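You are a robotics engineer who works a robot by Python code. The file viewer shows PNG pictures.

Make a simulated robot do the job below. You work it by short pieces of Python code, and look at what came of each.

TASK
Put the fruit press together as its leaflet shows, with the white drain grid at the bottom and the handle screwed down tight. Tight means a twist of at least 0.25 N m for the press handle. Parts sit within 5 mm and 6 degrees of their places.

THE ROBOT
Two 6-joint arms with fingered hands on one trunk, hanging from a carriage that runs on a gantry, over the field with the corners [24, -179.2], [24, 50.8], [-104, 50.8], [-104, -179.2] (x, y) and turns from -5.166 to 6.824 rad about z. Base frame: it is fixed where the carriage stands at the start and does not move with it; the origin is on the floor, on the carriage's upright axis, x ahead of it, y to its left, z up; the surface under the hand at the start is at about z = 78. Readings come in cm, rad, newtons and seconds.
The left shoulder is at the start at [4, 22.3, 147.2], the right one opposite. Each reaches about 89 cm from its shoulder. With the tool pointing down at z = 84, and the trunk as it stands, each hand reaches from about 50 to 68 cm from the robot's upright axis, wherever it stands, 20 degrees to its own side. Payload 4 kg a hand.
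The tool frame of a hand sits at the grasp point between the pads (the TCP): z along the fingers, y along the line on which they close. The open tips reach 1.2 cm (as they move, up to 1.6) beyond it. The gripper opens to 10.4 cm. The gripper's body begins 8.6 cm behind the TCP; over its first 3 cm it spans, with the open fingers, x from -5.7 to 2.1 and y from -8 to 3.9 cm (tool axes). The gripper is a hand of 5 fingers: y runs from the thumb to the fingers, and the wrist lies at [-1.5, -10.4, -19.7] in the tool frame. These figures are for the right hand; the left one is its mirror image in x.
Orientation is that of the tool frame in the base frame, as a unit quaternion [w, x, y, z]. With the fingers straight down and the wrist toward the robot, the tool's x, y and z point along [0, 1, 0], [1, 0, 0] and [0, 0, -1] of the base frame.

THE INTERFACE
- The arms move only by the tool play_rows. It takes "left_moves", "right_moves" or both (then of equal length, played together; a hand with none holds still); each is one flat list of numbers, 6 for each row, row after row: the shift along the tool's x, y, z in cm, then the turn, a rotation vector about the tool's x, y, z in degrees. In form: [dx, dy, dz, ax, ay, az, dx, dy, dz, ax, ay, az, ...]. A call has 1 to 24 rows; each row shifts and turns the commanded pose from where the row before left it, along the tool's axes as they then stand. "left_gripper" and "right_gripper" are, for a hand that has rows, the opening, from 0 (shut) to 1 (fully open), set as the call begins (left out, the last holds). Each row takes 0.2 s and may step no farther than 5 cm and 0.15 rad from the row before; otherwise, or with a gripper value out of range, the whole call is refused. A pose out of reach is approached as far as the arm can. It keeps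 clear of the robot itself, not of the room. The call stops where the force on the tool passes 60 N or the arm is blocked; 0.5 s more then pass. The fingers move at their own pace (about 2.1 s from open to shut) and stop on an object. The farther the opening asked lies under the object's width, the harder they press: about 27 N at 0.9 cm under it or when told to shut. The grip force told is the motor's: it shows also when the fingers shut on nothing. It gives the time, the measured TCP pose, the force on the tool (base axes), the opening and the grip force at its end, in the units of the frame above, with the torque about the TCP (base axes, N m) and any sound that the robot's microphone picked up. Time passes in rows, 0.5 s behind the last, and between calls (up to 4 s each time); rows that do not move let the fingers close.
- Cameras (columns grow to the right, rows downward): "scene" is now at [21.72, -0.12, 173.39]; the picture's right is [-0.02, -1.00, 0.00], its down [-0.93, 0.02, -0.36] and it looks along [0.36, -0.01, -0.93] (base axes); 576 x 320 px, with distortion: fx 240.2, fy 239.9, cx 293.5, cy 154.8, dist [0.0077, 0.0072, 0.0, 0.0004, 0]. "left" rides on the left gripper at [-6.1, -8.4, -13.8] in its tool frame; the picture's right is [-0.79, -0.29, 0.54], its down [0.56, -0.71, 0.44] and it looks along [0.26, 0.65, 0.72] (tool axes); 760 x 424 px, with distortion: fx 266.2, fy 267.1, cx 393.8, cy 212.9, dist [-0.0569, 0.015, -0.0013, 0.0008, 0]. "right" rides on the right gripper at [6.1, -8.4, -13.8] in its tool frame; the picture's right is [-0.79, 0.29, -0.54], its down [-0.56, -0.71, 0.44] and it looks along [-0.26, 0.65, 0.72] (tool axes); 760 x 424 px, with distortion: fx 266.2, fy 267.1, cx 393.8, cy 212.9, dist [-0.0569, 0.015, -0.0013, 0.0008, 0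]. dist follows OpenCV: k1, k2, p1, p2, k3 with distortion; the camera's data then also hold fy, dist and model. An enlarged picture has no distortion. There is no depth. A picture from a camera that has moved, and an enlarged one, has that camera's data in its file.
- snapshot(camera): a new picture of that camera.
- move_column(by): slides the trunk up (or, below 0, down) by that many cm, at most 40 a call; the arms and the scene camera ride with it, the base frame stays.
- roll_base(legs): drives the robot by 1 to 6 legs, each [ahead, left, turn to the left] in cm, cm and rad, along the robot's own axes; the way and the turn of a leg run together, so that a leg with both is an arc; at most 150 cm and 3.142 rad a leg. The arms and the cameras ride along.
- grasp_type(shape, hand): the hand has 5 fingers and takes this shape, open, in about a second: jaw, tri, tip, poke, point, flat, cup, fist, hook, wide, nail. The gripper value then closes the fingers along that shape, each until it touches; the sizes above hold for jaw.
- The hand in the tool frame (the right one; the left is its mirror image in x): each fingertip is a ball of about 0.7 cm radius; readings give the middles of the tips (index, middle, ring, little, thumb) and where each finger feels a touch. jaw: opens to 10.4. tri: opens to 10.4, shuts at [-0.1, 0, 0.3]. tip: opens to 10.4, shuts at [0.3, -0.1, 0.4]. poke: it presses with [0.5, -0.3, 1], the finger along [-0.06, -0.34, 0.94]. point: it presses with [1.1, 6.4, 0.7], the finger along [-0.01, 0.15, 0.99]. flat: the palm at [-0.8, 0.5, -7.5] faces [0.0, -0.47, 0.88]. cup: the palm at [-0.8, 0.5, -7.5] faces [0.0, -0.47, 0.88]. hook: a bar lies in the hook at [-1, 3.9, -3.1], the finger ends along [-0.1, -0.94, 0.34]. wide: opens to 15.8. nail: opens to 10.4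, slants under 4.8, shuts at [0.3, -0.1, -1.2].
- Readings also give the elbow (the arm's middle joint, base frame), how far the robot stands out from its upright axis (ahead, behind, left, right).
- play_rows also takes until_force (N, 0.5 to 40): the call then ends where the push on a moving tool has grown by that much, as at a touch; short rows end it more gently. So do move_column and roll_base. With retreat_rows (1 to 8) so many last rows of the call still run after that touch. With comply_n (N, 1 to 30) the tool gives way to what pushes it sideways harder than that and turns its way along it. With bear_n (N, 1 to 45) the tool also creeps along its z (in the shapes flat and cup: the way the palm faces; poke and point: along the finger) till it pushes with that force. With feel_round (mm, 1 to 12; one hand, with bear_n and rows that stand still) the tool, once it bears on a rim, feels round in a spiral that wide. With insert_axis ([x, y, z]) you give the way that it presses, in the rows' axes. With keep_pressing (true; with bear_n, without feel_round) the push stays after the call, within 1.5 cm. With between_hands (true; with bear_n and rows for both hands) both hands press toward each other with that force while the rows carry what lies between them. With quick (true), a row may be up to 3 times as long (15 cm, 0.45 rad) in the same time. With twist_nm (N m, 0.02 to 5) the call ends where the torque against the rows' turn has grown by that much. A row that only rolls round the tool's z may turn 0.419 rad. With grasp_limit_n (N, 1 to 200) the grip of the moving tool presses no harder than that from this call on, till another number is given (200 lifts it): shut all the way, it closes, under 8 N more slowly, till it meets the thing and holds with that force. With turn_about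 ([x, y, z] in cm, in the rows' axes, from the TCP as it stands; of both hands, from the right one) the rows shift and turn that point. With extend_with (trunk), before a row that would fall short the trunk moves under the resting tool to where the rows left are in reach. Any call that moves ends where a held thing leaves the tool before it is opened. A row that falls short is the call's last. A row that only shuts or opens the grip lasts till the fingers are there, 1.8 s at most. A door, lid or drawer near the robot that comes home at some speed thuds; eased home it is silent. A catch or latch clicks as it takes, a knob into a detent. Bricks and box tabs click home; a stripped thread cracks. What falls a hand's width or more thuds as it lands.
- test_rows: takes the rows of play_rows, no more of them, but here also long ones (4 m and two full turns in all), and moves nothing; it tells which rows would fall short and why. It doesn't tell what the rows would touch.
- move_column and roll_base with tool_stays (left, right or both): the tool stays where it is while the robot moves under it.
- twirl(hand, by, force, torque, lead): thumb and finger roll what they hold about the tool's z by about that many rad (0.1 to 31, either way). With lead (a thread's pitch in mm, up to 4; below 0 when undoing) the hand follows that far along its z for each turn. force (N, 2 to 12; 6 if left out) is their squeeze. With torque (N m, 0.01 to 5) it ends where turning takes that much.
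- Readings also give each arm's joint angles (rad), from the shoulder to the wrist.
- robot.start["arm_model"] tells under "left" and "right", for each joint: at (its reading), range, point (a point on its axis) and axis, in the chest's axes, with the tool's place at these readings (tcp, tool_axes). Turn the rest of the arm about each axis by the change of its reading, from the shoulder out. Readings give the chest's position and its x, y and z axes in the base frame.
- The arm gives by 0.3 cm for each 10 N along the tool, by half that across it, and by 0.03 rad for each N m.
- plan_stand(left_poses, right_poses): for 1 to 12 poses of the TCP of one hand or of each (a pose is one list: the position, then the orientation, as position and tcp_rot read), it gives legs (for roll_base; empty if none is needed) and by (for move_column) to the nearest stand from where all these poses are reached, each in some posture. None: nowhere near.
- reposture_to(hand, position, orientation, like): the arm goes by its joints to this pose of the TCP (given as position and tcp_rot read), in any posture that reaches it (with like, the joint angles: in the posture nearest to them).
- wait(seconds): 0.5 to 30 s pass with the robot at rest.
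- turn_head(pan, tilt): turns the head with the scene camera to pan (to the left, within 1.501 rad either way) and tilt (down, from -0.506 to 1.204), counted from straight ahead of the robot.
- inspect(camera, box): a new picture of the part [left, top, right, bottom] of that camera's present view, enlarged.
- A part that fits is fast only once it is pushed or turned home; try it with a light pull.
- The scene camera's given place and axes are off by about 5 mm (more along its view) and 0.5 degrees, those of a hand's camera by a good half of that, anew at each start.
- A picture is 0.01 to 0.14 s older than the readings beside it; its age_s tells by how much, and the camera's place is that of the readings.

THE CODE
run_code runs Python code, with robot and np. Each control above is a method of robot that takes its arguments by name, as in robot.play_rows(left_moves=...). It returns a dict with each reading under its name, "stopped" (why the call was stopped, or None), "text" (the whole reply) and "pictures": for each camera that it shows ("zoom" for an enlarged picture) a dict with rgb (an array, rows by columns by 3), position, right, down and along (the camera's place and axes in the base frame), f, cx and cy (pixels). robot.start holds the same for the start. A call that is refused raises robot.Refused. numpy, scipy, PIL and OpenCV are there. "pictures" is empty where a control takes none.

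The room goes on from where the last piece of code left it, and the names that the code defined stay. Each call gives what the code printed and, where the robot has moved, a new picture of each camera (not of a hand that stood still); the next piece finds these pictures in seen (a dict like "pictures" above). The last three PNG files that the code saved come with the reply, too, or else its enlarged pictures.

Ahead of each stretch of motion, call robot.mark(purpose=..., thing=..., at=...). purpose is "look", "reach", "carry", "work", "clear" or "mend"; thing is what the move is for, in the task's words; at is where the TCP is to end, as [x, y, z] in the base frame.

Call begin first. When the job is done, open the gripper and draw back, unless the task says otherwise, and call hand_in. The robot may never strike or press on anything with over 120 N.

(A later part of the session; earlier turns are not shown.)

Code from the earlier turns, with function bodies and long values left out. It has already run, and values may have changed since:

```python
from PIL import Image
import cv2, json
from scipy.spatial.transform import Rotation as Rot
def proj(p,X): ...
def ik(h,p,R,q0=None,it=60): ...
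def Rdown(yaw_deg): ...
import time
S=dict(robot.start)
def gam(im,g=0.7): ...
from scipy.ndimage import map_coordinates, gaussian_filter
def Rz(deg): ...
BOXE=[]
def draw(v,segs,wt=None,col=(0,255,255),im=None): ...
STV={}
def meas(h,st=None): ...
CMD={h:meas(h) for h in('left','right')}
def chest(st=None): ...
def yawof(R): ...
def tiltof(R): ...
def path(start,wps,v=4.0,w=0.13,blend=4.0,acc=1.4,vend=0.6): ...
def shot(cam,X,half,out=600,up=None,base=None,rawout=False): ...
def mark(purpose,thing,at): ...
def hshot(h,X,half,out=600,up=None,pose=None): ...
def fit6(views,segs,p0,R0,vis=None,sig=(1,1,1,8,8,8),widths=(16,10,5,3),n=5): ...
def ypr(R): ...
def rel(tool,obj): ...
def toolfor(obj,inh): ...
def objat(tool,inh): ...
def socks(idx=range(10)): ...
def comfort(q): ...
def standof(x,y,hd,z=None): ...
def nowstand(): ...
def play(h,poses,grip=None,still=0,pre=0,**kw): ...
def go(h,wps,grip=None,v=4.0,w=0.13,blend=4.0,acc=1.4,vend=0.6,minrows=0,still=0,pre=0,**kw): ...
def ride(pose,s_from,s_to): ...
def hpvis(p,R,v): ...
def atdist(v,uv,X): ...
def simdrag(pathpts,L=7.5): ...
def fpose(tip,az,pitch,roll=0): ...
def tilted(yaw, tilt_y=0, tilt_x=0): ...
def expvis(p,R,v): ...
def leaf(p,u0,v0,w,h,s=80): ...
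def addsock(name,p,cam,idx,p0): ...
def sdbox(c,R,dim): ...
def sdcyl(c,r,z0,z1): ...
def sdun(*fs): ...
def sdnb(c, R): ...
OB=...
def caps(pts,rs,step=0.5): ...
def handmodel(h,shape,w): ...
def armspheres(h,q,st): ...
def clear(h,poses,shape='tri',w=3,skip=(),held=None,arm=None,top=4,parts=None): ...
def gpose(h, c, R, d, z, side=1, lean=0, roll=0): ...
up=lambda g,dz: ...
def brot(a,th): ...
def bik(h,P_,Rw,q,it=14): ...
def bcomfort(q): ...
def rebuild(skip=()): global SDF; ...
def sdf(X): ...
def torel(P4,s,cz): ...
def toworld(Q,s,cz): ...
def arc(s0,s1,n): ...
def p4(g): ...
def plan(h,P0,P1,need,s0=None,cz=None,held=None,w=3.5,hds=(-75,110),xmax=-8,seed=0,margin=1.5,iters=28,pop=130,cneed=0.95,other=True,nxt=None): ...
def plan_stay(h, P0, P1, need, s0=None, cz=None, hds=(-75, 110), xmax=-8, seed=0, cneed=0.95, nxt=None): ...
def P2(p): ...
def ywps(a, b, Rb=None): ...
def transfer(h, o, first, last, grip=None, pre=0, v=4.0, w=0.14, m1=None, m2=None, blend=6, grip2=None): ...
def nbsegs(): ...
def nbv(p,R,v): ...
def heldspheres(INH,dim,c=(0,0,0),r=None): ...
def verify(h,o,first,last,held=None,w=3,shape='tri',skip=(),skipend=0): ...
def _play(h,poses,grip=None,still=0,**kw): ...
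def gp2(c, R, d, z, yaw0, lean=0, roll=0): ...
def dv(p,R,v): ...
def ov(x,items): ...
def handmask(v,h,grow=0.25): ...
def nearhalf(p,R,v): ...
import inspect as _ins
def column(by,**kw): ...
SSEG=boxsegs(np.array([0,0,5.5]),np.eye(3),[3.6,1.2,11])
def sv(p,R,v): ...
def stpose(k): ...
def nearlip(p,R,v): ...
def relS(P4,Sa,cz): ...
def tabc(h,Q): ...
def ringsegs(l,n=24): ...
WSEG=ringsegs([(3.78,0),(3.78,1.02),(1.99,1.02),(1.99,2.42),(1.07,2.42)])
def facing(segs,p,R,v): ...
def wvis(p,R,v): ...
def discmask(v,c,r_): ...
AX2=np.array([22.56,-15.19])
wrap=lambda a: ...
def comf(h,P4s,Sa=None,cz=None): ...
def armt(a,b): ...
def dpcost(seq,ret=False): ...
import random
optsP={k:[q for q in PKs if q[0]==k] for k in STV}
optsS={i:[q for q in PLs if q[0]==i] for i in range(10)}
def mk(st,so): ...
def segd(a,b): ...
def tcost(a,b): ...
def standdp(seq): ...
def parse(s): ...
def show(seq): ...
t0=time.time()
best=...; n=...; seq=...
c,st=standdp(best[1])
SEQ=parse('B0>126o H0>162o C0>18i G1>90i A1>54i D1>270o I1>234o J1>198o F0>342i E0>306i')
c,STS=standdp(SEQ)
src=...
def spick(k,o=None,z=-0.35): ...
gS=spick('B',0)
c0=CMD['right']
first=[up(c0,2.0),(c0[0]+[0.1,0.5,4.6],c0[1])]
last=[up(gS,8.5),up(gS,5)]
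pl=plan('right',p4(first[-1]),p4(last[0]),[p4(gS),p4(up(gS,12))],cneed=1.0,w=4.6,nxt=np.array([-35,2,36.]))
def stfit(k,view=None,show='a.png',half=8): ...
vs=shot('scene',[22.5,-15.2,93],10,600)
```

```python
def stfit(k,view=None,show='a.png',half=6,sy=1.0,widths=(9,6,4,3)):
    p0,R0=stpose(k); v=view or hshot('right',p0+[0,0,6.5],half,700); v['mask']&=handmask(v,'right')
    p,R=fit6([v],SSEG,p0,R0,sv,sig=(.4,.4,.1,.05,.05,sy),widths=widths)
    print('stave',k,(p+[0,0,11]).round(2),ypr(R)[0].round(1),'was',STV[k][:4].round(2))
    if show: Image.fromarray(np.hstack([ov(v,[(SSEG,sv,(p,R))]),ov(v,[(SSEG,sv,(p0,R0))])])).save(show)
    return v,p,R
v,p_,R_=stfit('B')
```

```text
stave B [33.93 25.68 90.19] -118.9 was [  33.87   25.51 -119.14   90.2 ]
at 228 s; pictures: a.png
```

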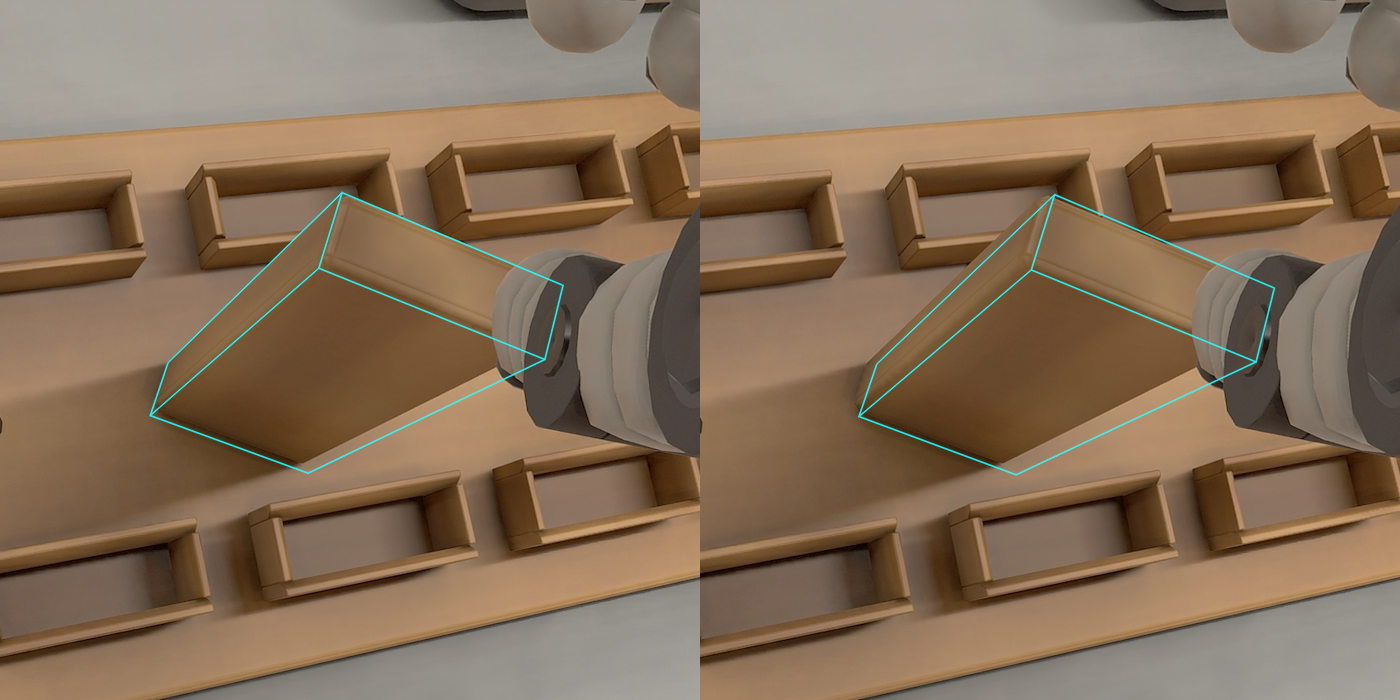

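```python
def stsegs(p,R,v,dim=(3.6,1.2,11),r=0.15):
    # outline of a rounded box as seen from v (object frame, origin at the foot), with weights
    dim=np.array(dim,float); c=np.array([0,0,dim[2]/2]); cam=R.T@(v['position']-p)-c; h=dim/2-r; sg=[];w=[]
    for a,b,n1,n2 in BOXE:
        A_,B_=a*h,b*h; e=(B_-A_)/np.linalg.norm(B_-A_); d=cam-A_; d-=e*(d@e); d/=np.linalg.norm(d); n=np.cross(e,d)
        if n@(n1+n2)<0: n=-n
        if n@n1>=0 and n@n2>=0: sg.append([A_+r*n+c,B_+r*n+c]); w.append(1.0)
        elif d@n1>0 and d@n2>0: m=(n1+n2)/2**.5; sg.append([A_+r*m+c,B_+r*m+c]); w.append(0.15)
    return np.array(sg),np.array(w)
def stf(v,p0,R0,sig,widths=(9,6,4,3),**kw):
    sg,w=stsegs(p0,R0,v,**kw); p,R=fit6([v],sg,p0,R0,lambda p,R,v:w,sig=sig,widths=widths,n=8); return p,R,sg@R.T+p
ims=[]
for dim,r_ in(((3.6,1.2,11),.15),((3.5,1.15,11),.15)):
    p,R,sg=stf(v,*stpose('B'),(.4,.4,.1,.05,.05,1),dim=dim,r=r_); print(p,ypr(R)); ims.append(gam(draw(v,sg),.6)[120:520,100:620])
Image.fromarray(np.hstack(ims)).resize((1560,600)).save('a.png')
```

```text
[33.98  25.475 79.037] [-118.42   -0.03    0.02]
[33.873 25.383 79.174] [-118.77   -0.01   -0.  ]
at 228 s; pictures: a.png
```

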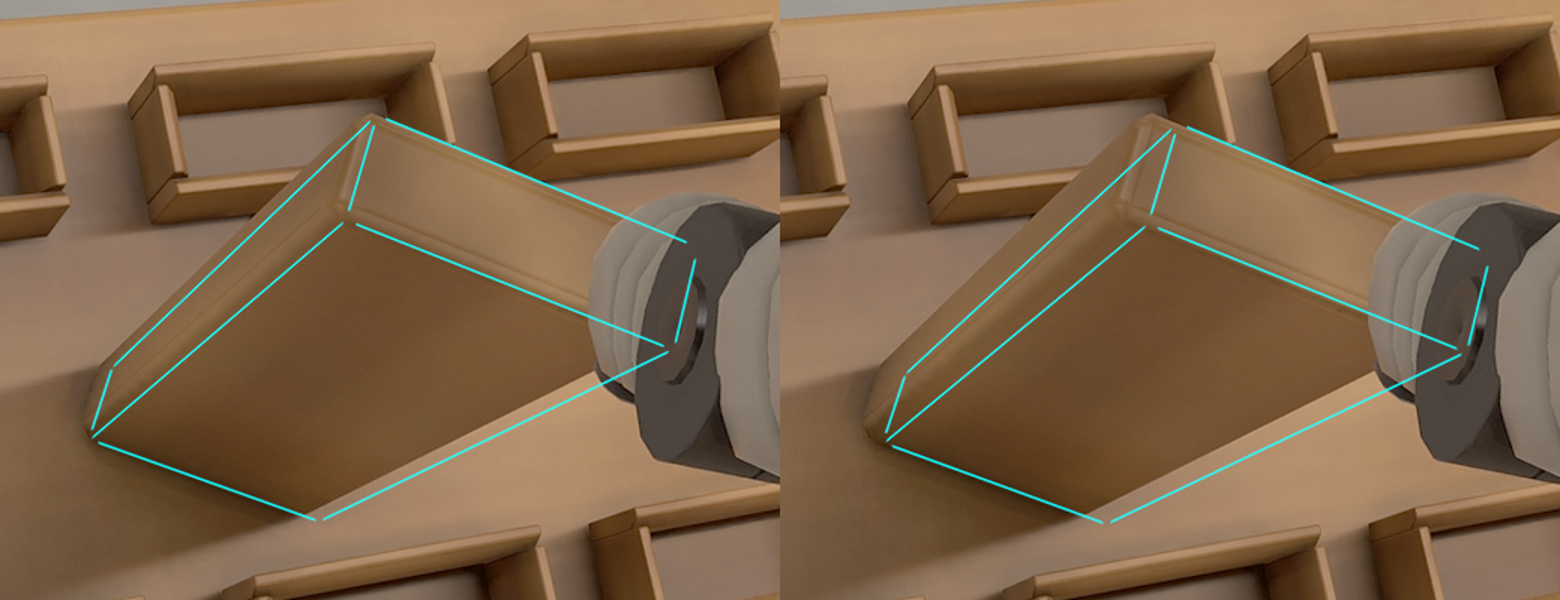

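```python
def gradim(v,s=1.5):
    if 'G' not in v:
        I=np.log(v['rgb'].astype(np.float32)+12); I=np.dstack([I.mean(2),2.0*(I[...,0]-I[...,2])])
        v['G']=[np.dstack([gaussian_filter(I[...,c],s,order=o) for c in range(2)]) for o in((0,1),(1,0))]
    return v['G']
def escore(v,sg,w,n=24,cap=0.03):
    Gx,Gy=gradim(v); t=np.linspace(0.04,0.96,n)[None,:,None]; uv=proj(v,(sg[:,:1]+t*(sg[:,1:]-sg[:,:1])).reshape(-1,3)).reshape(len(sg),n,2)
    d=uv[:,-1]-uv[:,0]; L=np.linalg.norm(d,axis=1)+1e-6; nx,ny=-d[:,1]/L,d[:,0]/L; H,W_=v['mask'].shape
    x=np.clip(uv[...,0].round().astype(int),0,W_-1); y=np.clip(uv[...,1].round().astype(int),0,H-1); ok=v['mask'][y,x]
    g=(Gx[y,x]*nx[:,None,None]+Gy[y,x]*ny[:,None,None]); g=np.linalg.norm(g,axis=2); g=np.tanh(g/cap)*ok
    return float((g.mean(1)*w*np.sqrt(L)).sum()/((w*np.sqrt(L)).sum()))
def stsearch(v,p0,R0,sig,N=1500,seed=0,pivot=None,**kw):
    # random search on the edge score; turns are about the pivot (default: the foot)
    rg=np.random.default_rng(seed); sig=np.array(sig,float); sg,w=stsegs(p0,R0,v,**kw); pv=p0 if pivot is None else pivot
    def po(x): D=Rot.from_rotvec(np.radians(x[3:])).as_matrix(); return pv+x[:3]+D@(p0-pv),D@R0
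    def f(x): p,R=po(x); return escore(v,sg@R.T+p,w)-0.012*((x/sig)**2).sum()
    X=rg.normal(size=(N,6))*sig; X[0]=0; C=np.array([f(x) for x in X])
    for k in range(9):
        i=np.argsort(-C)[:20]; X=X[i];C=C[i]; Y=X[rg.integers(0,12,200)]+rg.normal(size=(200,6))*sig*0.3*0.72**k; X=np.vstack([X,Y]); C=np.r_[C,[f(y) for y in Y]]
    p,R=po(X[C.argmax()]); return p,R,sg@R.T+p,C.max()
ims=[]
for dim,r_ in(((3.6,1.2,11),.15),((3.6,1.2,11),.08)):
    p,R,sg,sc=stsearch(v,*stpose('B'),(.3,.3,.08,.02,.02,1),dim=dim,r=r_); print(p,ypr(R),sc); ims.append(gam(draw(v,sg),.6)[120:520,100:620])
Image.fromarray(np.hstack(ims)).resize((1300,500)).save('a.png')
```

```text
[34.057 25.626 79.138] [-117.9   -0.     0. ] 0.733857840876196
[33.975 25.67  79.19 ] [-119.07    0.01   -0.  ] 0.6409724356300094
at 228 s; pictures: a.png
```

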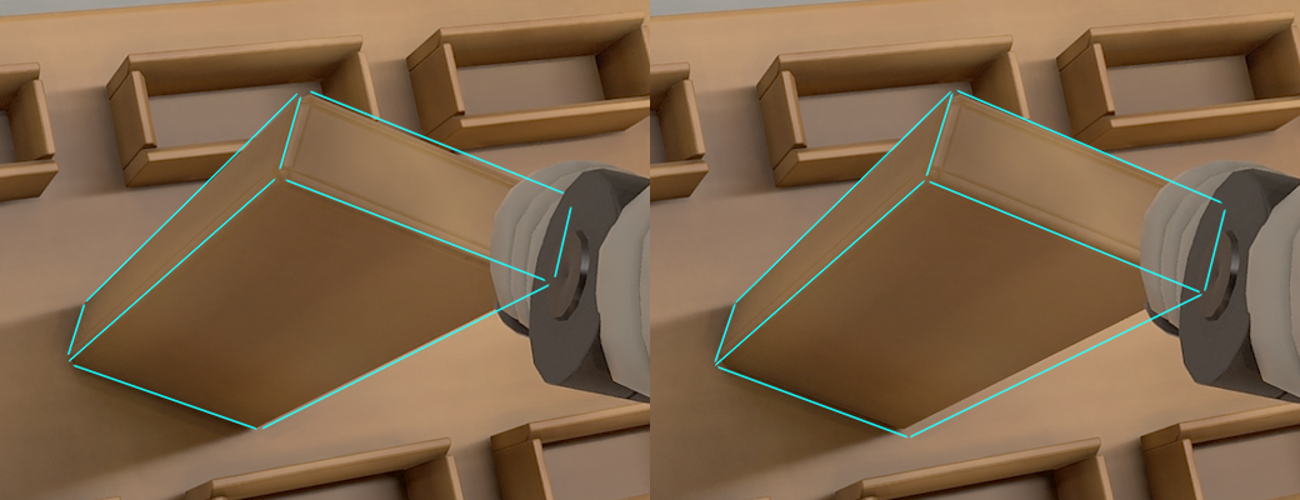

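```python
def setst(k,p,R): STV[k][:4]=[p[0],p[1],ypr(R)[0],p[2]+11]
def sgrip(k,o,depth=-0.4,grip=None):
    g=spick(k,o,depth); mark('reach',SNAME,g[0])
    r=go('right',[up(g,2.6),g],grip=grip,v=1.6,blend=1.5,vend=0.35)
    r=play('right',[],grip=0.0,still=1,grasp_limit_n=14)
    p0,R0=stpose(k); v=hshot('right',p0+[0,0,6.5],6,700); v['mask']&=handmask(v,'right')
    p,R,sg,sc=stsearch(v,p0,R0,(.15,.15,.08,1,1,1)); print('gripped',(p+11*R[:,2]).round(2),p.round(2),ypr(R),round(sc,2))
    Image.fromarray(gam(draw(v,sg),.6)).save('a.png')
    return p,R
setst('B',np.array([34.03,25.64,79.16]),Rz(-118.5)); SNAME='stave 1 (left side)'
p_,R_=sgrip('B',0); print(rel(CMD['right'],(p_,R_)))
```

```text
[r t=229.5] p=[34.19 25.95 89.78] err=[0.09 0.18 0.02] rot=[-0.04 -0.16 -0.01] yaw=-28.5 F=[0.7, -0.9, 0.0] T=[-0.01, -0.01, 0.0] w=2.83 gf=0.1 
[r t=231.2] p=[34.18 25.91 89.8 ] err=[0.03 0.05 0.03] rot=[-0.02 -0.08 -0.  ] yaw=-28.5 F=[-0.4, 0.2, -0.4] T=[0.0, 0.01, 0.03] w=0.78 gf=14.1 touch [[0.73, 0.62, 0.4], [-0.96, 0.59, 0.4], None, None, [0.01, -0.54, 0.36]]
gripped [33.91 25.77 90.13] [33.84 25.7  79.14] [-118.58    0.35    0.38] 0.54
(array([-0.323, -0.215, 10.649]), array([[-1.   , -0.001,  0.009],
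       [-0.001,  1.   ,  0.004],
       [-0.009,  0.004, -1.   ]]))
at 231 s; pictures: scene, right, a.png
```

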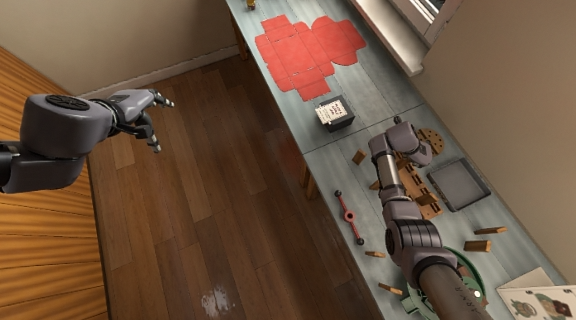

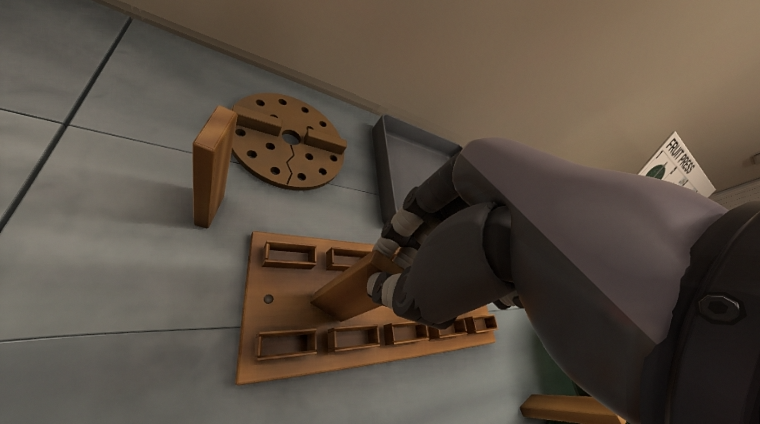

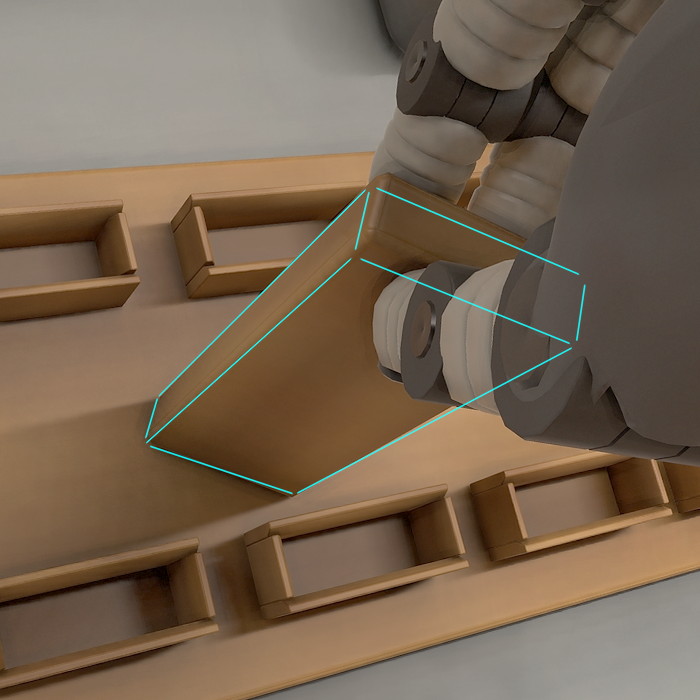

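```python
def touchy(h='right'):
    t=S[h+'_touch']; f=[a[1] for a in t[:2] if a is not None]
    return (np.mean(f)+t[4][1])/2 if f and t[4] is not None else 0.0
def inhand(v,I0,sig=(.2,.05,.2,2.5,2.0,1.0),N=2500,seed=0):
    # search in the tool frame, turning about the grip point
    rg=np.random.default_rng(seed); sig=np.array(sig,float); tp,tR=v['pose']; p0,R0=I0[0].copy(),I0[1]
    gpnt=p0+R0[:,2]*((p0[2]-0.38)/-R0[2,2]); p0[1]+=touchy()-gpnt[1]; gpnt[1]=touchy()
    o=objat(v['pose'],(p0,R0)); sg,w=stsegs(o[0],o[1],v)
    def po(x): D=Rot.from_rotvec(np.radians(x[3:])).as_matrix(); return gpnt+x[:3]+D@(p0-gpnt),D@R0
    def f(x): p,R=objat(v['pose'],po(x)); return escore(v,sg@R.T+p,w)-0.012*((x/sig)**2).sum()
    X=rg.normal(size=(N,6))*sig; X[0]=0; C=np.array([f(x) for x in X])
    for k in range(12):
        i=np.argsort(-C)[:25]; X=X[i];C=C[i]; Y=X[rg.integers(0,16,250)]+rg.normal(size=(250,6))*sig*0.3*0.76**k; X=np.vstack([X,Y]); C=np.r_[C,[f(y) for y in Y]]
    I=po(X[C.argmax()]); p,R=objat(v['pose'],I); print('in hand: foot',I[0].round(2),'top',(I[0]+11*I[1][:,2]).round(2),'turn',X[C.argmax()][3:].round(1),'score',C.max().round(2))
    return I,sg@R.T+p
p0,R0=stpose('B'); v=hshot('right',p0+[0,0,6.5],6,700); v['mask']&=handmask(v,'right')
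INH,sg=inhand(v,rel(CMD['right'],(p0,R0)),sig=(.2,.05,.2,1.2,1,1)); Image.fromarray(gam(draw(v,sg),.6)).save('a.png')
def sockpose(i,o,ax=None,rot=0,z=84.05):
    a=18+36*i+rot; ax=AX2 if ax is None else ax; y=a+180*o; Rt=Rdown(y); Rs=Rt@np.diag([np.sign(INH[1][0,0]),-np.sign(INH[1][0,0]),-1])
    return np.r_[ax[:2]+7.95*np.array([np.cos(np.radians(a)),np.sin(np.radians(a))]),z],Rs
def rad(i): a=np.radians(18+36*i); return np.array([np.cos(a),np.sin(a),0])
del OB['stB']; rebuild()
HELD=heldspheres(INH,[3.6,1.2,11],(0,0,5.5))
tS=toolfor(sockpose(3,1),INH); print(tS[0],yawof(tS[1]),tiltof(tS[1]))
c0=CMD['right']
for lift,hz in((4.5,7),(8,7),(12,7.5)):
    first=[up(c0,lift)]; last=[(tS[0]+1.5*rad(3)+[0,0,hz],tS[1]),(tS[0]+0.2*rad(3)+[0,0,3.3],tS[1])]
    pl=planf('right',p4(first[-1]),p4(last[0]),[p4(tS)],fix=STS[1],held=HELD,w=1); verify('right',pl,first,last,held=HELD,w=1)
```

```text
in hand: foot [-0.34 -0.22 10.64] top [-0.29  0.02 -0.36] turn [ 1.2 -0.2  0.3] score 0.54
[18.111 -8.574 94.691] -53.66699849773777 1.3149502268174809
last stand [-35.   2.  36.] M [ 23.7  13.1 101.7 -23.1] -> [ 17.2  -7.4 101.7 -53.7] {'cost': 7.8, 'pen': 0.0, 'L': 39.8, 'd': 1.78, 'cn': 1.14, 'cf': 1.14} [('free', 7.8), ('first', 30.0)]
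A ik: margin 0.23 err 0.00 maxstep 0.13 [-0.04  0.02  0.    1.87 -0.64 -1.78  1.41]
   [('rack', (0.49, 'HELD', 0)), ('table', (2.15, 'HELD', 0)), ('stG', (4.68, 'HELD', 8))]
ride ('stH', (1.78, 'HELD', 0))
B ik: margin 0.27 err 0.00 maxstep 0.05 [-0.07  0.05  0.    1.77 -0.62 -1.67  1.5 ]
   [('blkN', (1.02, 'HELD', 2)), ('barL', (1.16, 'HELD', 2)), ('pan', (1.18, 'HELD', 2))]
last stand [-35.   2.  36.] M [ 23.7  13.1 101.7 -23.1] -> [ 17.2  -7.4 101.7 -53.7] {'cost': 7.65, 'pen': 0.0, 'L': 38.67, 'd': 1.78, 'cn': 1.14, 'cf': 1.14} [('free', 7.6), ('first', 29.7)]
A ik: margin 0.23 err 0.00 maxstep 0.12 [-0.04  0.02  0.    1.87 -0.64 -1.78  1.41]
   [('rack', (0.49, 'HELD', 0)), ('table', (2.16, 'HELD', 0)), ('stG', (4.86, 'HELD', 9))]
ride ('stH', (1.78, 'HELD', 0))
B ik: margin 0.27 err 0.00 maxstep 0.05 [-0.07  0.05  0.    1.77 -0.62 -1.67  1.5 ]
   [('blkN', (1.02, 'HELD', 2)), ('barL', (1.16, 'HELD', 2)), ('pan', (1.18, 'HELD', 2))]
last stand [-35.   2.  36.] M [ 23.7  13.1 102.2 -23.1] -> [ 17.2  -7.4 102.2 -53.7] {'cost': 7.59, 'pen': 0.0, 'L': 38.22, 'd': 2.28, 'cn': 1.07, 'cf': 1.06} [('free', 7.6), ('first', 13.4)]
A ik: margin 0.22 err 0.00 maxstep 0.11 [-0.04  0.02  0.    1.88 -0.64 -1.79  1.4 ]
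   [('rack', (0.49, 'HELD', 0)), ('table', (2.11, 'HELD', 0)), ('stG', (5.41, 'HELD', 11))]
ride ('stH', (2.28, 'HELD', 0))
B ik: margin 0.25 err 0.00 maxstep 0.04 [-0.07  0.05  0.    1.77 -0.62 -1.67  1.5 ]
   [('blkN', (1.02, 'HELD', 3)), ('barL', (1.16, 'HELD', 3)), ('pan', (1.18, 'HELD', 3))]
at 231 s; pictures: a.png
```

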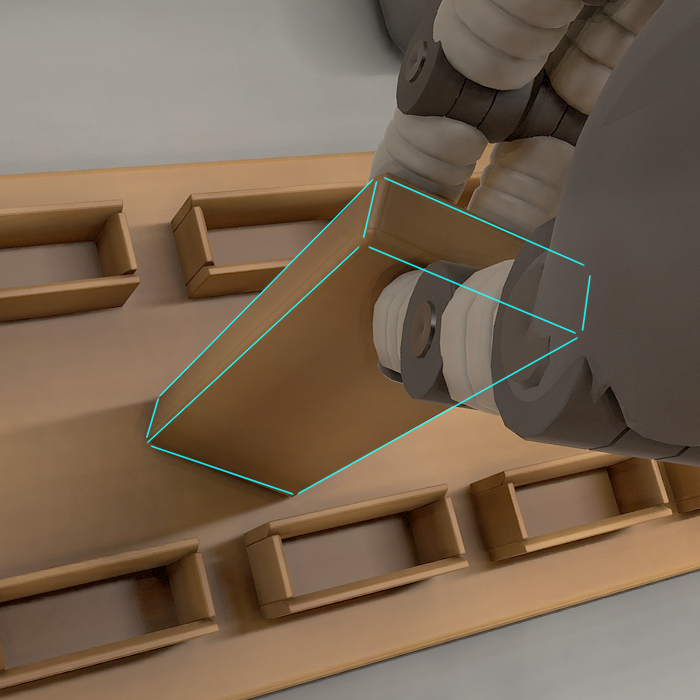

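```python
def stmask(v,sg,grow=10):
    m=np.ones(v['rgb'].shape[:2],np.uint8); cv2.fillConvexPoly(m,cv2.convexHull(proj(v,sg.reshape(-1,3)).astype(np.int32)),0); return cv2.erode(m,np.ones((grow,grow),np.uint8))>0
def seenmask(v,X,skip=('table','pan'),tol=0.0):
    # which of the points X are seen from v past the modelled things
    t=np.linspace(0.04,0.95,60)[None,:,None]; Pp=(X[:,None]+t*(v['position']-X)[:,None]).reshape(-1,3); d=np.full(len(Pp),9.)
    for k,f in OB.items():
        if k not in skip: d=np.minimum(d,f(Pp))
    return d.reshape(len(X),-1).min(1)>tol
def subseg(sg,n):
    t=np.linspace(0,1,n+1); return np.concatenate([np.stack([sg[:,0]+a*(sg[:,1]-sg[:,0]),sg[:,0]+b*(sg[:,1]-sg[:,0])],1) for a,b in zip(t[:-1],t[1:])])
def hover(i,sig=(.12,.04,.12,2.5,2.0,1.0),half=8.5):
    global INH
    o=objat(CMD['right'],INH); v=hshot('right',o[0]+[0,0,3.0],half,900); v['mask']&=handmask(v,'right')
    INH,sg=inhand(v,INH,sig); vb=dict(v); vb['mask']=v['mask']&stmask(v,sg)
    SK_=subseg(socks(),2); SK_=SK_[seenmask(v,SK_.mean(1)+np.r_[AX2,0])]
    sp,sR=fit6([vb],SK_,np.r_[AX2,0],np.eye(3),sig=(1,1,.2,.001,.001,.3),widths=(14,9,5,3))
    o=objat(CMD['right'],INH); tg=sp+sR@(7.95*rad(i)+[0,0,84.05]); d=o[0]-tg
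    print('base',sp.round(2),ypr(sR)[0].round(2),' foot off: radial %.2f tang %.2f up %.2f'%(d@rad(i),np.cross(rad(i),d)[2],d[2]),'tilt',np.degrees(np.arccos(o[1][2,2])).round(1))
    Image.fromarray(gam(draw(v,SK_@sR.T+sp,col=(255,255,0),im=draw(v,sg)),.6)).save('a.png'); return sp,sR
first=[up(c0,6)]; last=[(tS[0]+1.5*rad(3)+[0,0,7.3],tS[1]),(tS[0]+0.15*rad(3)+[0,0,3.3],tS[1])]
pl=planf('right',p4(first[-1]),p4(last[0]),[p4(tS)],fix=STS[1],held=HELD,w=1); verify('right',pl,first,last,held=HELD,w=1)
r=transfer('right',pl,first,last,m1=('carry',SNAME,tS[0]),v=3.5)
sp,sR=hover(3)
```

```text
last stand [-35.   2.  36.] M [ 23.7  13.1 102.  -23.1] -> [ 17.2  -7.4 102.  -53.7] {'cost': 7.74, 'pen': 0.0, 'L': 39.34, 'd': 2.08, 'cn': 1.1, 'cf': 1.1} [('free', 7.7), ('first', 30.0)]
A ik: margin 0.22 err 0.00 maxstep 0.12 [-0.04  0.02  0.    1.88 -0.64 -1.78  1.41]
   [('rack', (0.49, 'HELD', 0)), ('table', (2.07, 'HELD', 0)), ('stG', (4.77, 'HELD', 9))]
ride ('stH', (2.08, 'HELD', 0))
B ik: margin 0.26 err 0.00 maxstep 0.05 [-0.07  0.05  0.    1.77 -0.62 -1.67  1.5 ]
   [('blkN', (0.97, 'HELD', 2)), ('barL', (1.11, 'HELD', 2)), ('plates', (1.14, 'HELD', 2))]
[r t=233.4] p=[ 23.66  12.99 101.87] err=[-0.09 -0.08 -0.12] rot=[ 0.03  0.16 -0.35] yaw=-23.4 F=[-0.2, -0.3, -0.1] T=[-0.03, 0.01, -0.03] w=0.73 gf=13.8 touch [[0.66, 0.49, 0.34], [-1.1, 0.56, 0.43], None, None, [-0.02, -0.64, 0.24]]
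stand [-34.95   1.82  35.71] wanted [-35.   2.  36.] None {'left': array([-12.79,  55.39, 122.61]), 'right': array([ 17.22,  -7.85, 101.89])} ['right_touch: [[0.72, 0.58, 0.39], [-1.04, 0.54, 0.38], -, -, [-0.03, -0.6, 0.31]]']
[r t=236.4] p=[18.01 -8.49 97.97] err=[-0.01 -0.04 -0.02] rot=[-0.06  0.18 -0.23] yaw=-53.9 F=[-0.6, 0.1, -0.1] T=[0.0, 0.01, 0.01] w=0.74 gf=14.2 touch [[0.75, 0.63, 0.42], [-0.99, 0.52, 0.32], None, None, [-0.03, -0.55, 0.25]]
in hand: foot [-0.34 -0.28 10.68] top [-0.28  0.03 -0.31] turn [ 0.3 -0.1  0.3] score 0.41
base [ 22.65 -15.31   0.03] 0.1  foot off: radial 0.35 tang 0.02 up 3.22 tilt 0.4
at 236 s; pictures: scene, right, left, a.png
```

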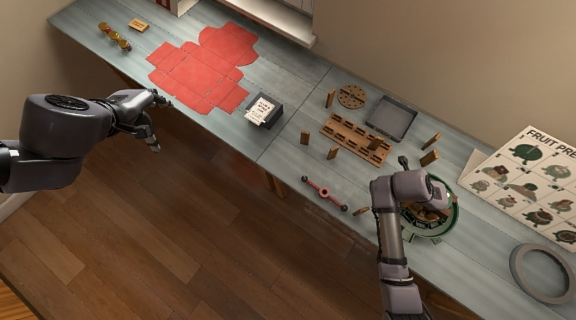

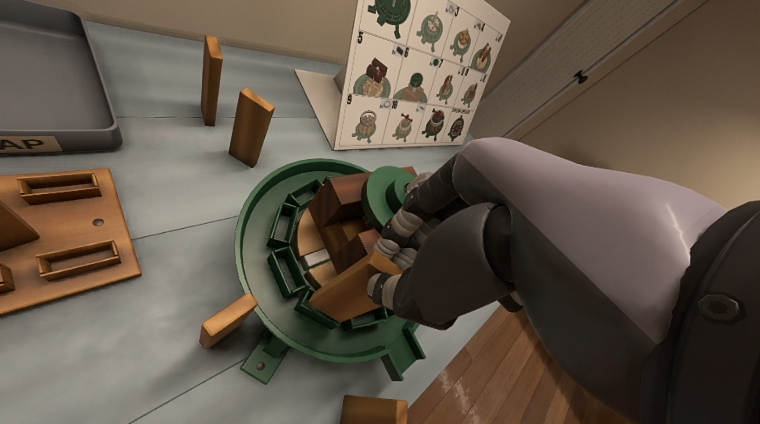

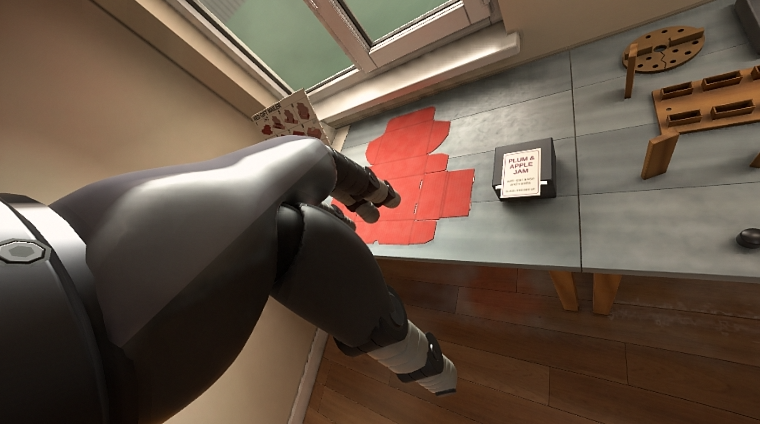

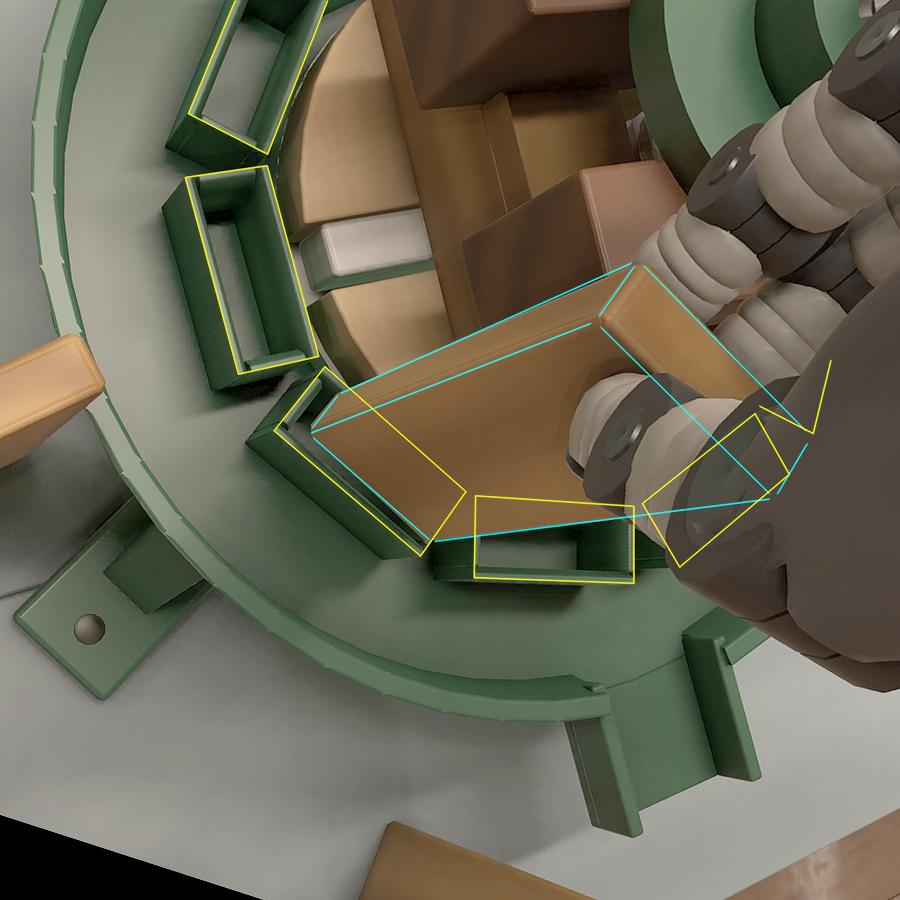

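```python
def insert(i,o,sp,sR,stop=-0.35):
    tg=sockpose(i,o,sp,ypr(sR)[0],84.05+sp[2]*0.5); tS=toolfor(tg,INH); mark('carry',SNAME,up(tS,max(stop,0))[0])
    r=go('right',[up(tS,2.5),up(tS,stop)],v=0.55,blend=0.6,vend=0.3,until_force=2.5)
    ob=objat(meas('right'),INH); print('foot',ob[0].round(2),'target',tg[0].round(2))
    return tS,r
tS,r=insert(3,1,sp,sR,stop=0.9)
sp2,sR2=hover(3,sig=(.05,.04,.08,1.5,1.2,1.0))
```

```text
[r t=238.0] p=[18.29 -8.63 95.55] err=[ 0.12  0.07 -0.1 ] rot=[0.09 0.28 0.14] yaw=-53.2 F=[-0.1, -0.6, -0.2] T=[0.04, -0.01, 0.04] w=0.73 gf=14.3 touch [[0.63, 0.63, 0.39], [-1.01, 0.55, 0.42], None, None, [0.03, -0.65, 0.27]]
foot [18.03 -8.8  84.86] target [17.96 -8.89 84.06]
in hand: foot [-0.27 -0.25 10.69] top [-0.29 -0.02 -0.3 ] turn [-0.4  0.5  0. ] score 0.44
base [ 22.7  -15.33  -0.03] 0.03  foot off: radial 0.04 tang -0.08 up 0.88 tilt 0.5
at 238 s; pictures: scene, right, a.png
```

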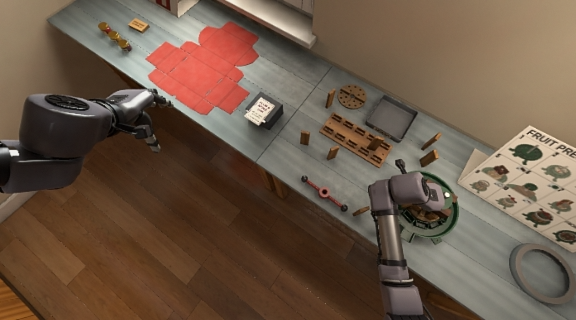

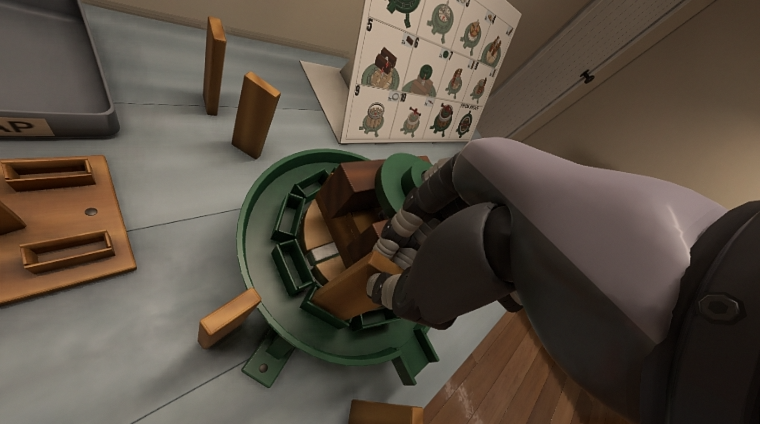

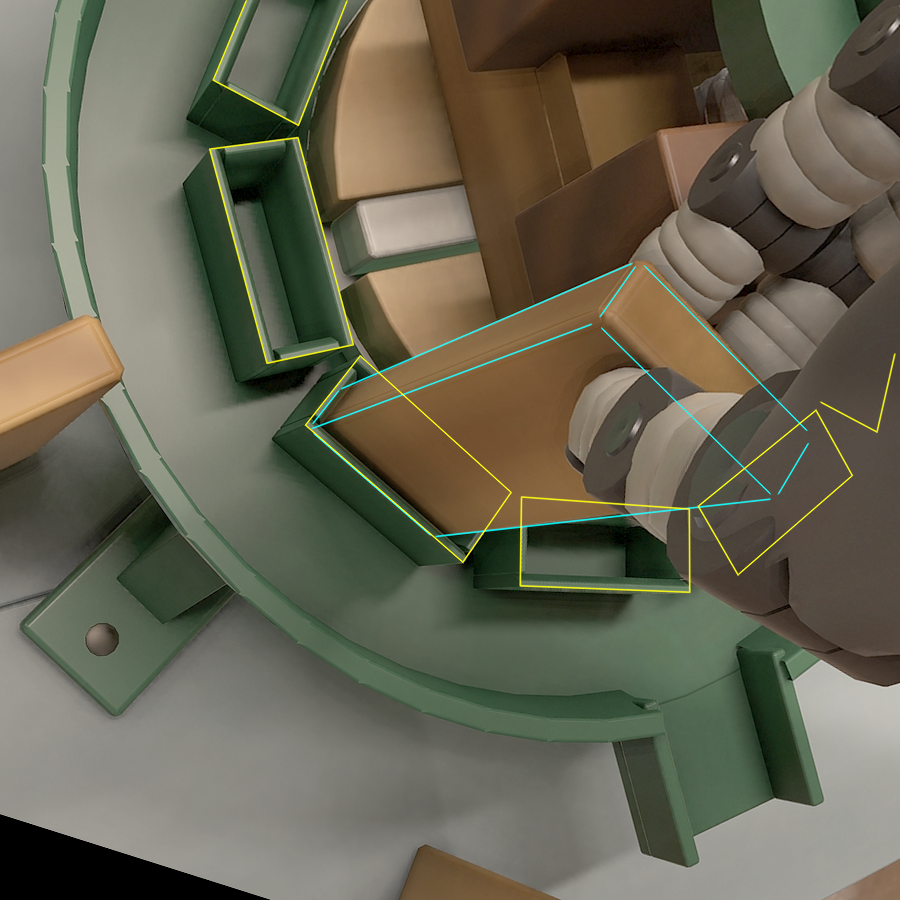

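```python
def seatpose(i,sp=None):
    ax=AX2 if sp is None else sp[:2]; return np.r_[ax+7.95*rad(i)[:2],84.05],Rz(18+36*i+90)
def seated(i,sp=None,v=None,show='a.png',sig=(.12,.12,.35,2.5,2.5,1.5)):
    p0,R0=seatpose(i,sp); v=v or hshot('right',p0+[0,0,6.5],7,700)
    if v['cam']!='scene': v['mask']&=handmask(v,'right')
    p,R,sg,sc=stsearch(v,p0,R0,sig,N=2500); top=p+11*R[:,2]; d=top-p0
    print('socket',18+36*i,'top: radial %.2f tang %.2f z %.2f'%(d@rad(i),np.cross(rad(i),d)[2],top[2]),'tilt',np.degrees(np.arccos(R[2,2])).round(1),round(sc,2))
    if show: Image.fromarray(gam(draw(v,sg),.6)).save(show)
mark('clear',SNAME,CMD['right'][0])
r=play('right',[],grip=0.17,still=2)
seated(3,sp2)
```

```text
[r t=239.5] p=[18.31 -8.6  95.6 ] err=[ 0.08  0.07 -0.  ] rot=[0.05 0.14 0.07] yaw=-53.2 F=[-0.4, 1.1, 0.4] T=[0.01, -0.01, 0.04] w=1.7 gf=0.2 touch [[0.26, 1.77, 0.97], None, None, None, None]
socket 126 top: radial 0.32 tang -0.14 z 95.19 tilt 2.3 0.6
at 240 s; pictures: scene, right, a.png
```

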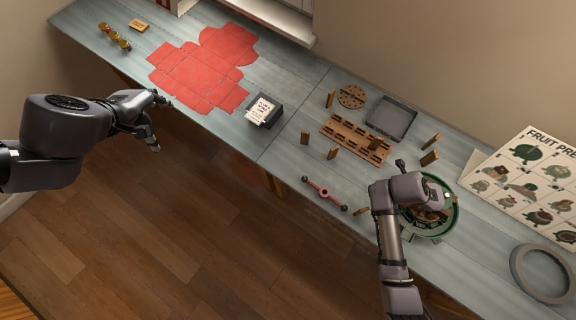

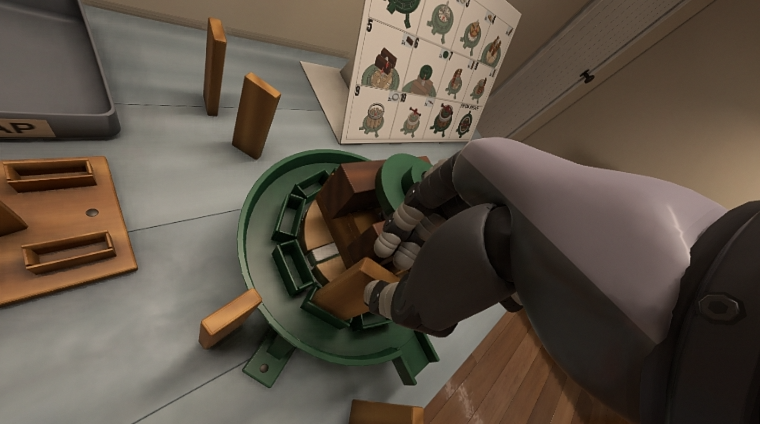

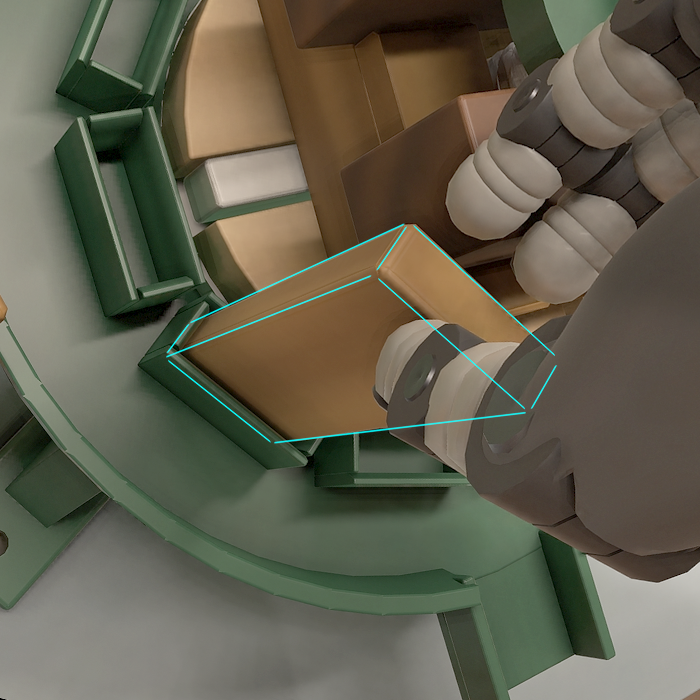

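```python
def addseat(i):
    p,R=seatpose(i); OB['s%d'%(18+36*i)]=sdbox(p+[0,0,5.55],R,[3.7,1.4,11.1]); rebuild()
addseat(3)
gS=spick('H',0,-0.4); print(gS[0],yawof(gS[1]))
for ln_ in (0,-8,-15):
    g=(gS[0],tilted(yawof(gS[1]),ln_)); print(ln_,clear('right',[g,up(g,2),up(g,4),up(g,6)],'tri',2.8,skip=('stH',),arm=(chest(),np.array(S['right_joint angles']))))
```

```text
[20.466 -1.088 88.75 ] 12.105242800225199
0 [('s126', (1.59, 'folded', 0)), ('pan', (2.1, 'middle', 0)), ('blkN', (3.38, 'folded', 0)), ('blkF', (3.68, 'folded', 0))]
-8 [('s126', (2.11, 'folded', 0)), ('pan', (2.19, 'middle', 0)), ('blkN', (4.01, 'folded', 0)), ('blkF', (4.38, 'folded', 0))]
-15 [('pan', (2.28, 'middle', 0)), ('s126', (2.58, 'folded', 0)), ('blkN', (4.63, 'folded', 0)), ('blkF', (5.02, 'folded', 0))]
at 240 s; pictures: none, as the robot has not moved
```

```python
def allposes(h,o,first,last,v=1.0):
    s0=nowstand(); cur=CMD[h]; out=[]
    if o['mode']=='stay': return [(g,s0) for g in path(cur,first+ywps(o['P0'],o['M'])+ywps(o['M'],o['P1'],last[0][1])+last[1:],v=v,w=.04,blend=BLD)]
    wp_=first+(ywps(o['P0'],o['M']) if np.linalg.norm(o['M']-o['P0'])>1 else []); ps=path(cur,wp_,v=v,w=.04,blend=BLD) if wp_ else [cur]; out=[(g,s0) for g in ps]
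    sa=arc(s0,o['s'],25); rp=[ride(ps[-1],s0,s) for s in sa]; out+=list(zip(rp,sa))
    a=p4(rp[-1]); a[3]+=round((o['M1'][3]-a[3])/360)*360; b=o['P1'].copy(); b[:3]=last[0][0]
    return out+[(g,o['s']) for g in path(rp[-1],ywps(a,b,last[0][1])+last[1:],v=v,w=.04,blend=BLD)]
BLD=5
def safe(h,o,first,last,held=None,w=3,shape='tri',near=2.5):
    # least clearance, apart from the first and last centimetres, where it may only not shrink
    ap=allposes(h,o,first,last); q=np.array(S[h+'_joint angles']); res={}; ends={}; we=0; wm_=9; p0,p1=ap[0][0][0],ap[-1][0][0]
    for g,s in ap:
        st=standof(*s); q,e,mg=ik(h,st[1].T@(g[0]-st[0]),st[1].T@g[1],q,it=30); we=max(we,e); wm_=min(wm_,mg)
        tgt=ends if min(np.linalg.norm(g[0]-p0),np.linalg.norm(g[0]-p1))<near else res
        for k,(d,nm,_) in clear(h,[g],shape,w,(),held,(st,q),top=3):
            if k not in tgt or d<tgt[k][0]: tgt[k]=(d,nm,g[0].round(0).tolist())
    res=sorted(res.items(),key=lambda kv:kv[1][0])[:3]; ends=sorted(ends.items(),key=lambda kv:kv[1][0])[:3]
    print('ik err %.2f margin %.2f'%(we,wm_),'way',res,'ends',ends); return we<0.15 and res[0][1][0]>0.6
def fixfor(n):
    s=np.array(STS[n],float); return None if np.linalg.norm((s-nowstand())*[1,1,.8])<2.5 else s
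def tohover(k,o,n,lift=3.0,hz=5,grip=None,pre=0,fix='auto',out=None,do=True):
    global pl
    gS=spick(k,o,-0.4); c0=CMD['right']; first=[(c0[0]+[0,0,lift]+(0 if out is None else out),c0[1])]; last=[up(gS,hz+2.5),up(gS,hz)]
    pl=planf('right',p4(first[-1]),p4(last[0]),[p4(gS)],fix=fixfor(n) if isinstance(fix,str) else fix,w=2,cneed=0.85)
    if not safe('right',pl,first,last,w=2) or not do: return print('NOT MOVED')
    r=transfer('right',pl,first,last,grip=grip,pre=pre,m1=('reach',SNAME,gS[0]),v=3.5,blend=BLD)
    p0,R0=stpose(k); v=hshot('right',p0+[0,0,6.5],6,600); v['mask']&=handmask(v,'right')
    p,R,sg,sc=stsearch(v,p0,R0,(.3,.3,.08,.02,.02,1.5)); print('stave',k,p.round(2),ypr(R)[0],'was',STV[k][:4].round(2),round(sc,2)); setst(k,p,R)
    Image.fromarray(gam(draw(v,sg),.6)).save('a.png')
SNAME='stave 2 (left side)'
tohover('H',0,2,hz=6)
```

```text
stay stand [-35.    1.8  35.7] M [20.4 -1.4 97.3 11.3] -> [20.4 -1.4 97.3 11.3] {'cost': 3.81, 'pen': 0.0, 'L': 7.97, 'd': 2.31, 'cn': 1.91, 'cf': 1.51} []
ik err 0.01 margin 0.37 way [('s126', (1.98, 'middle', [19.0, -6.0, 98.0])), ('blkN', (2.72, 'middle', [19.0, -7.0, 98.0])), ('washer', (3.32, 'middle', [19.0, -7.0, 98.0]))] ends [('s126', (0.58, 'thumb', [18.0, -9.0, 97.0])), ('blkN', (0.76, 'index', [18.0, -9.0, 97.0])), ('washer', (1.39, 'middle', [18.0, -9.0, 97.0]))]
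[r t=242.1] p=[20.5  -1.03 94.83] err=[0.03 0.06 0.08] rot=[ 0.09 -0.07 -0.25] yaw=11.9 F=[0.0, 0.1, -0.1] T=[0.03, 0.02, -0.03] w=1.77 gf=0.0 
stave H [20.5  -1.18 78.14] -77.22 was [ 20.5   -1.23 -77.89  89.15] 0.84
at 242 s; pictures: scene, right, a.png
```

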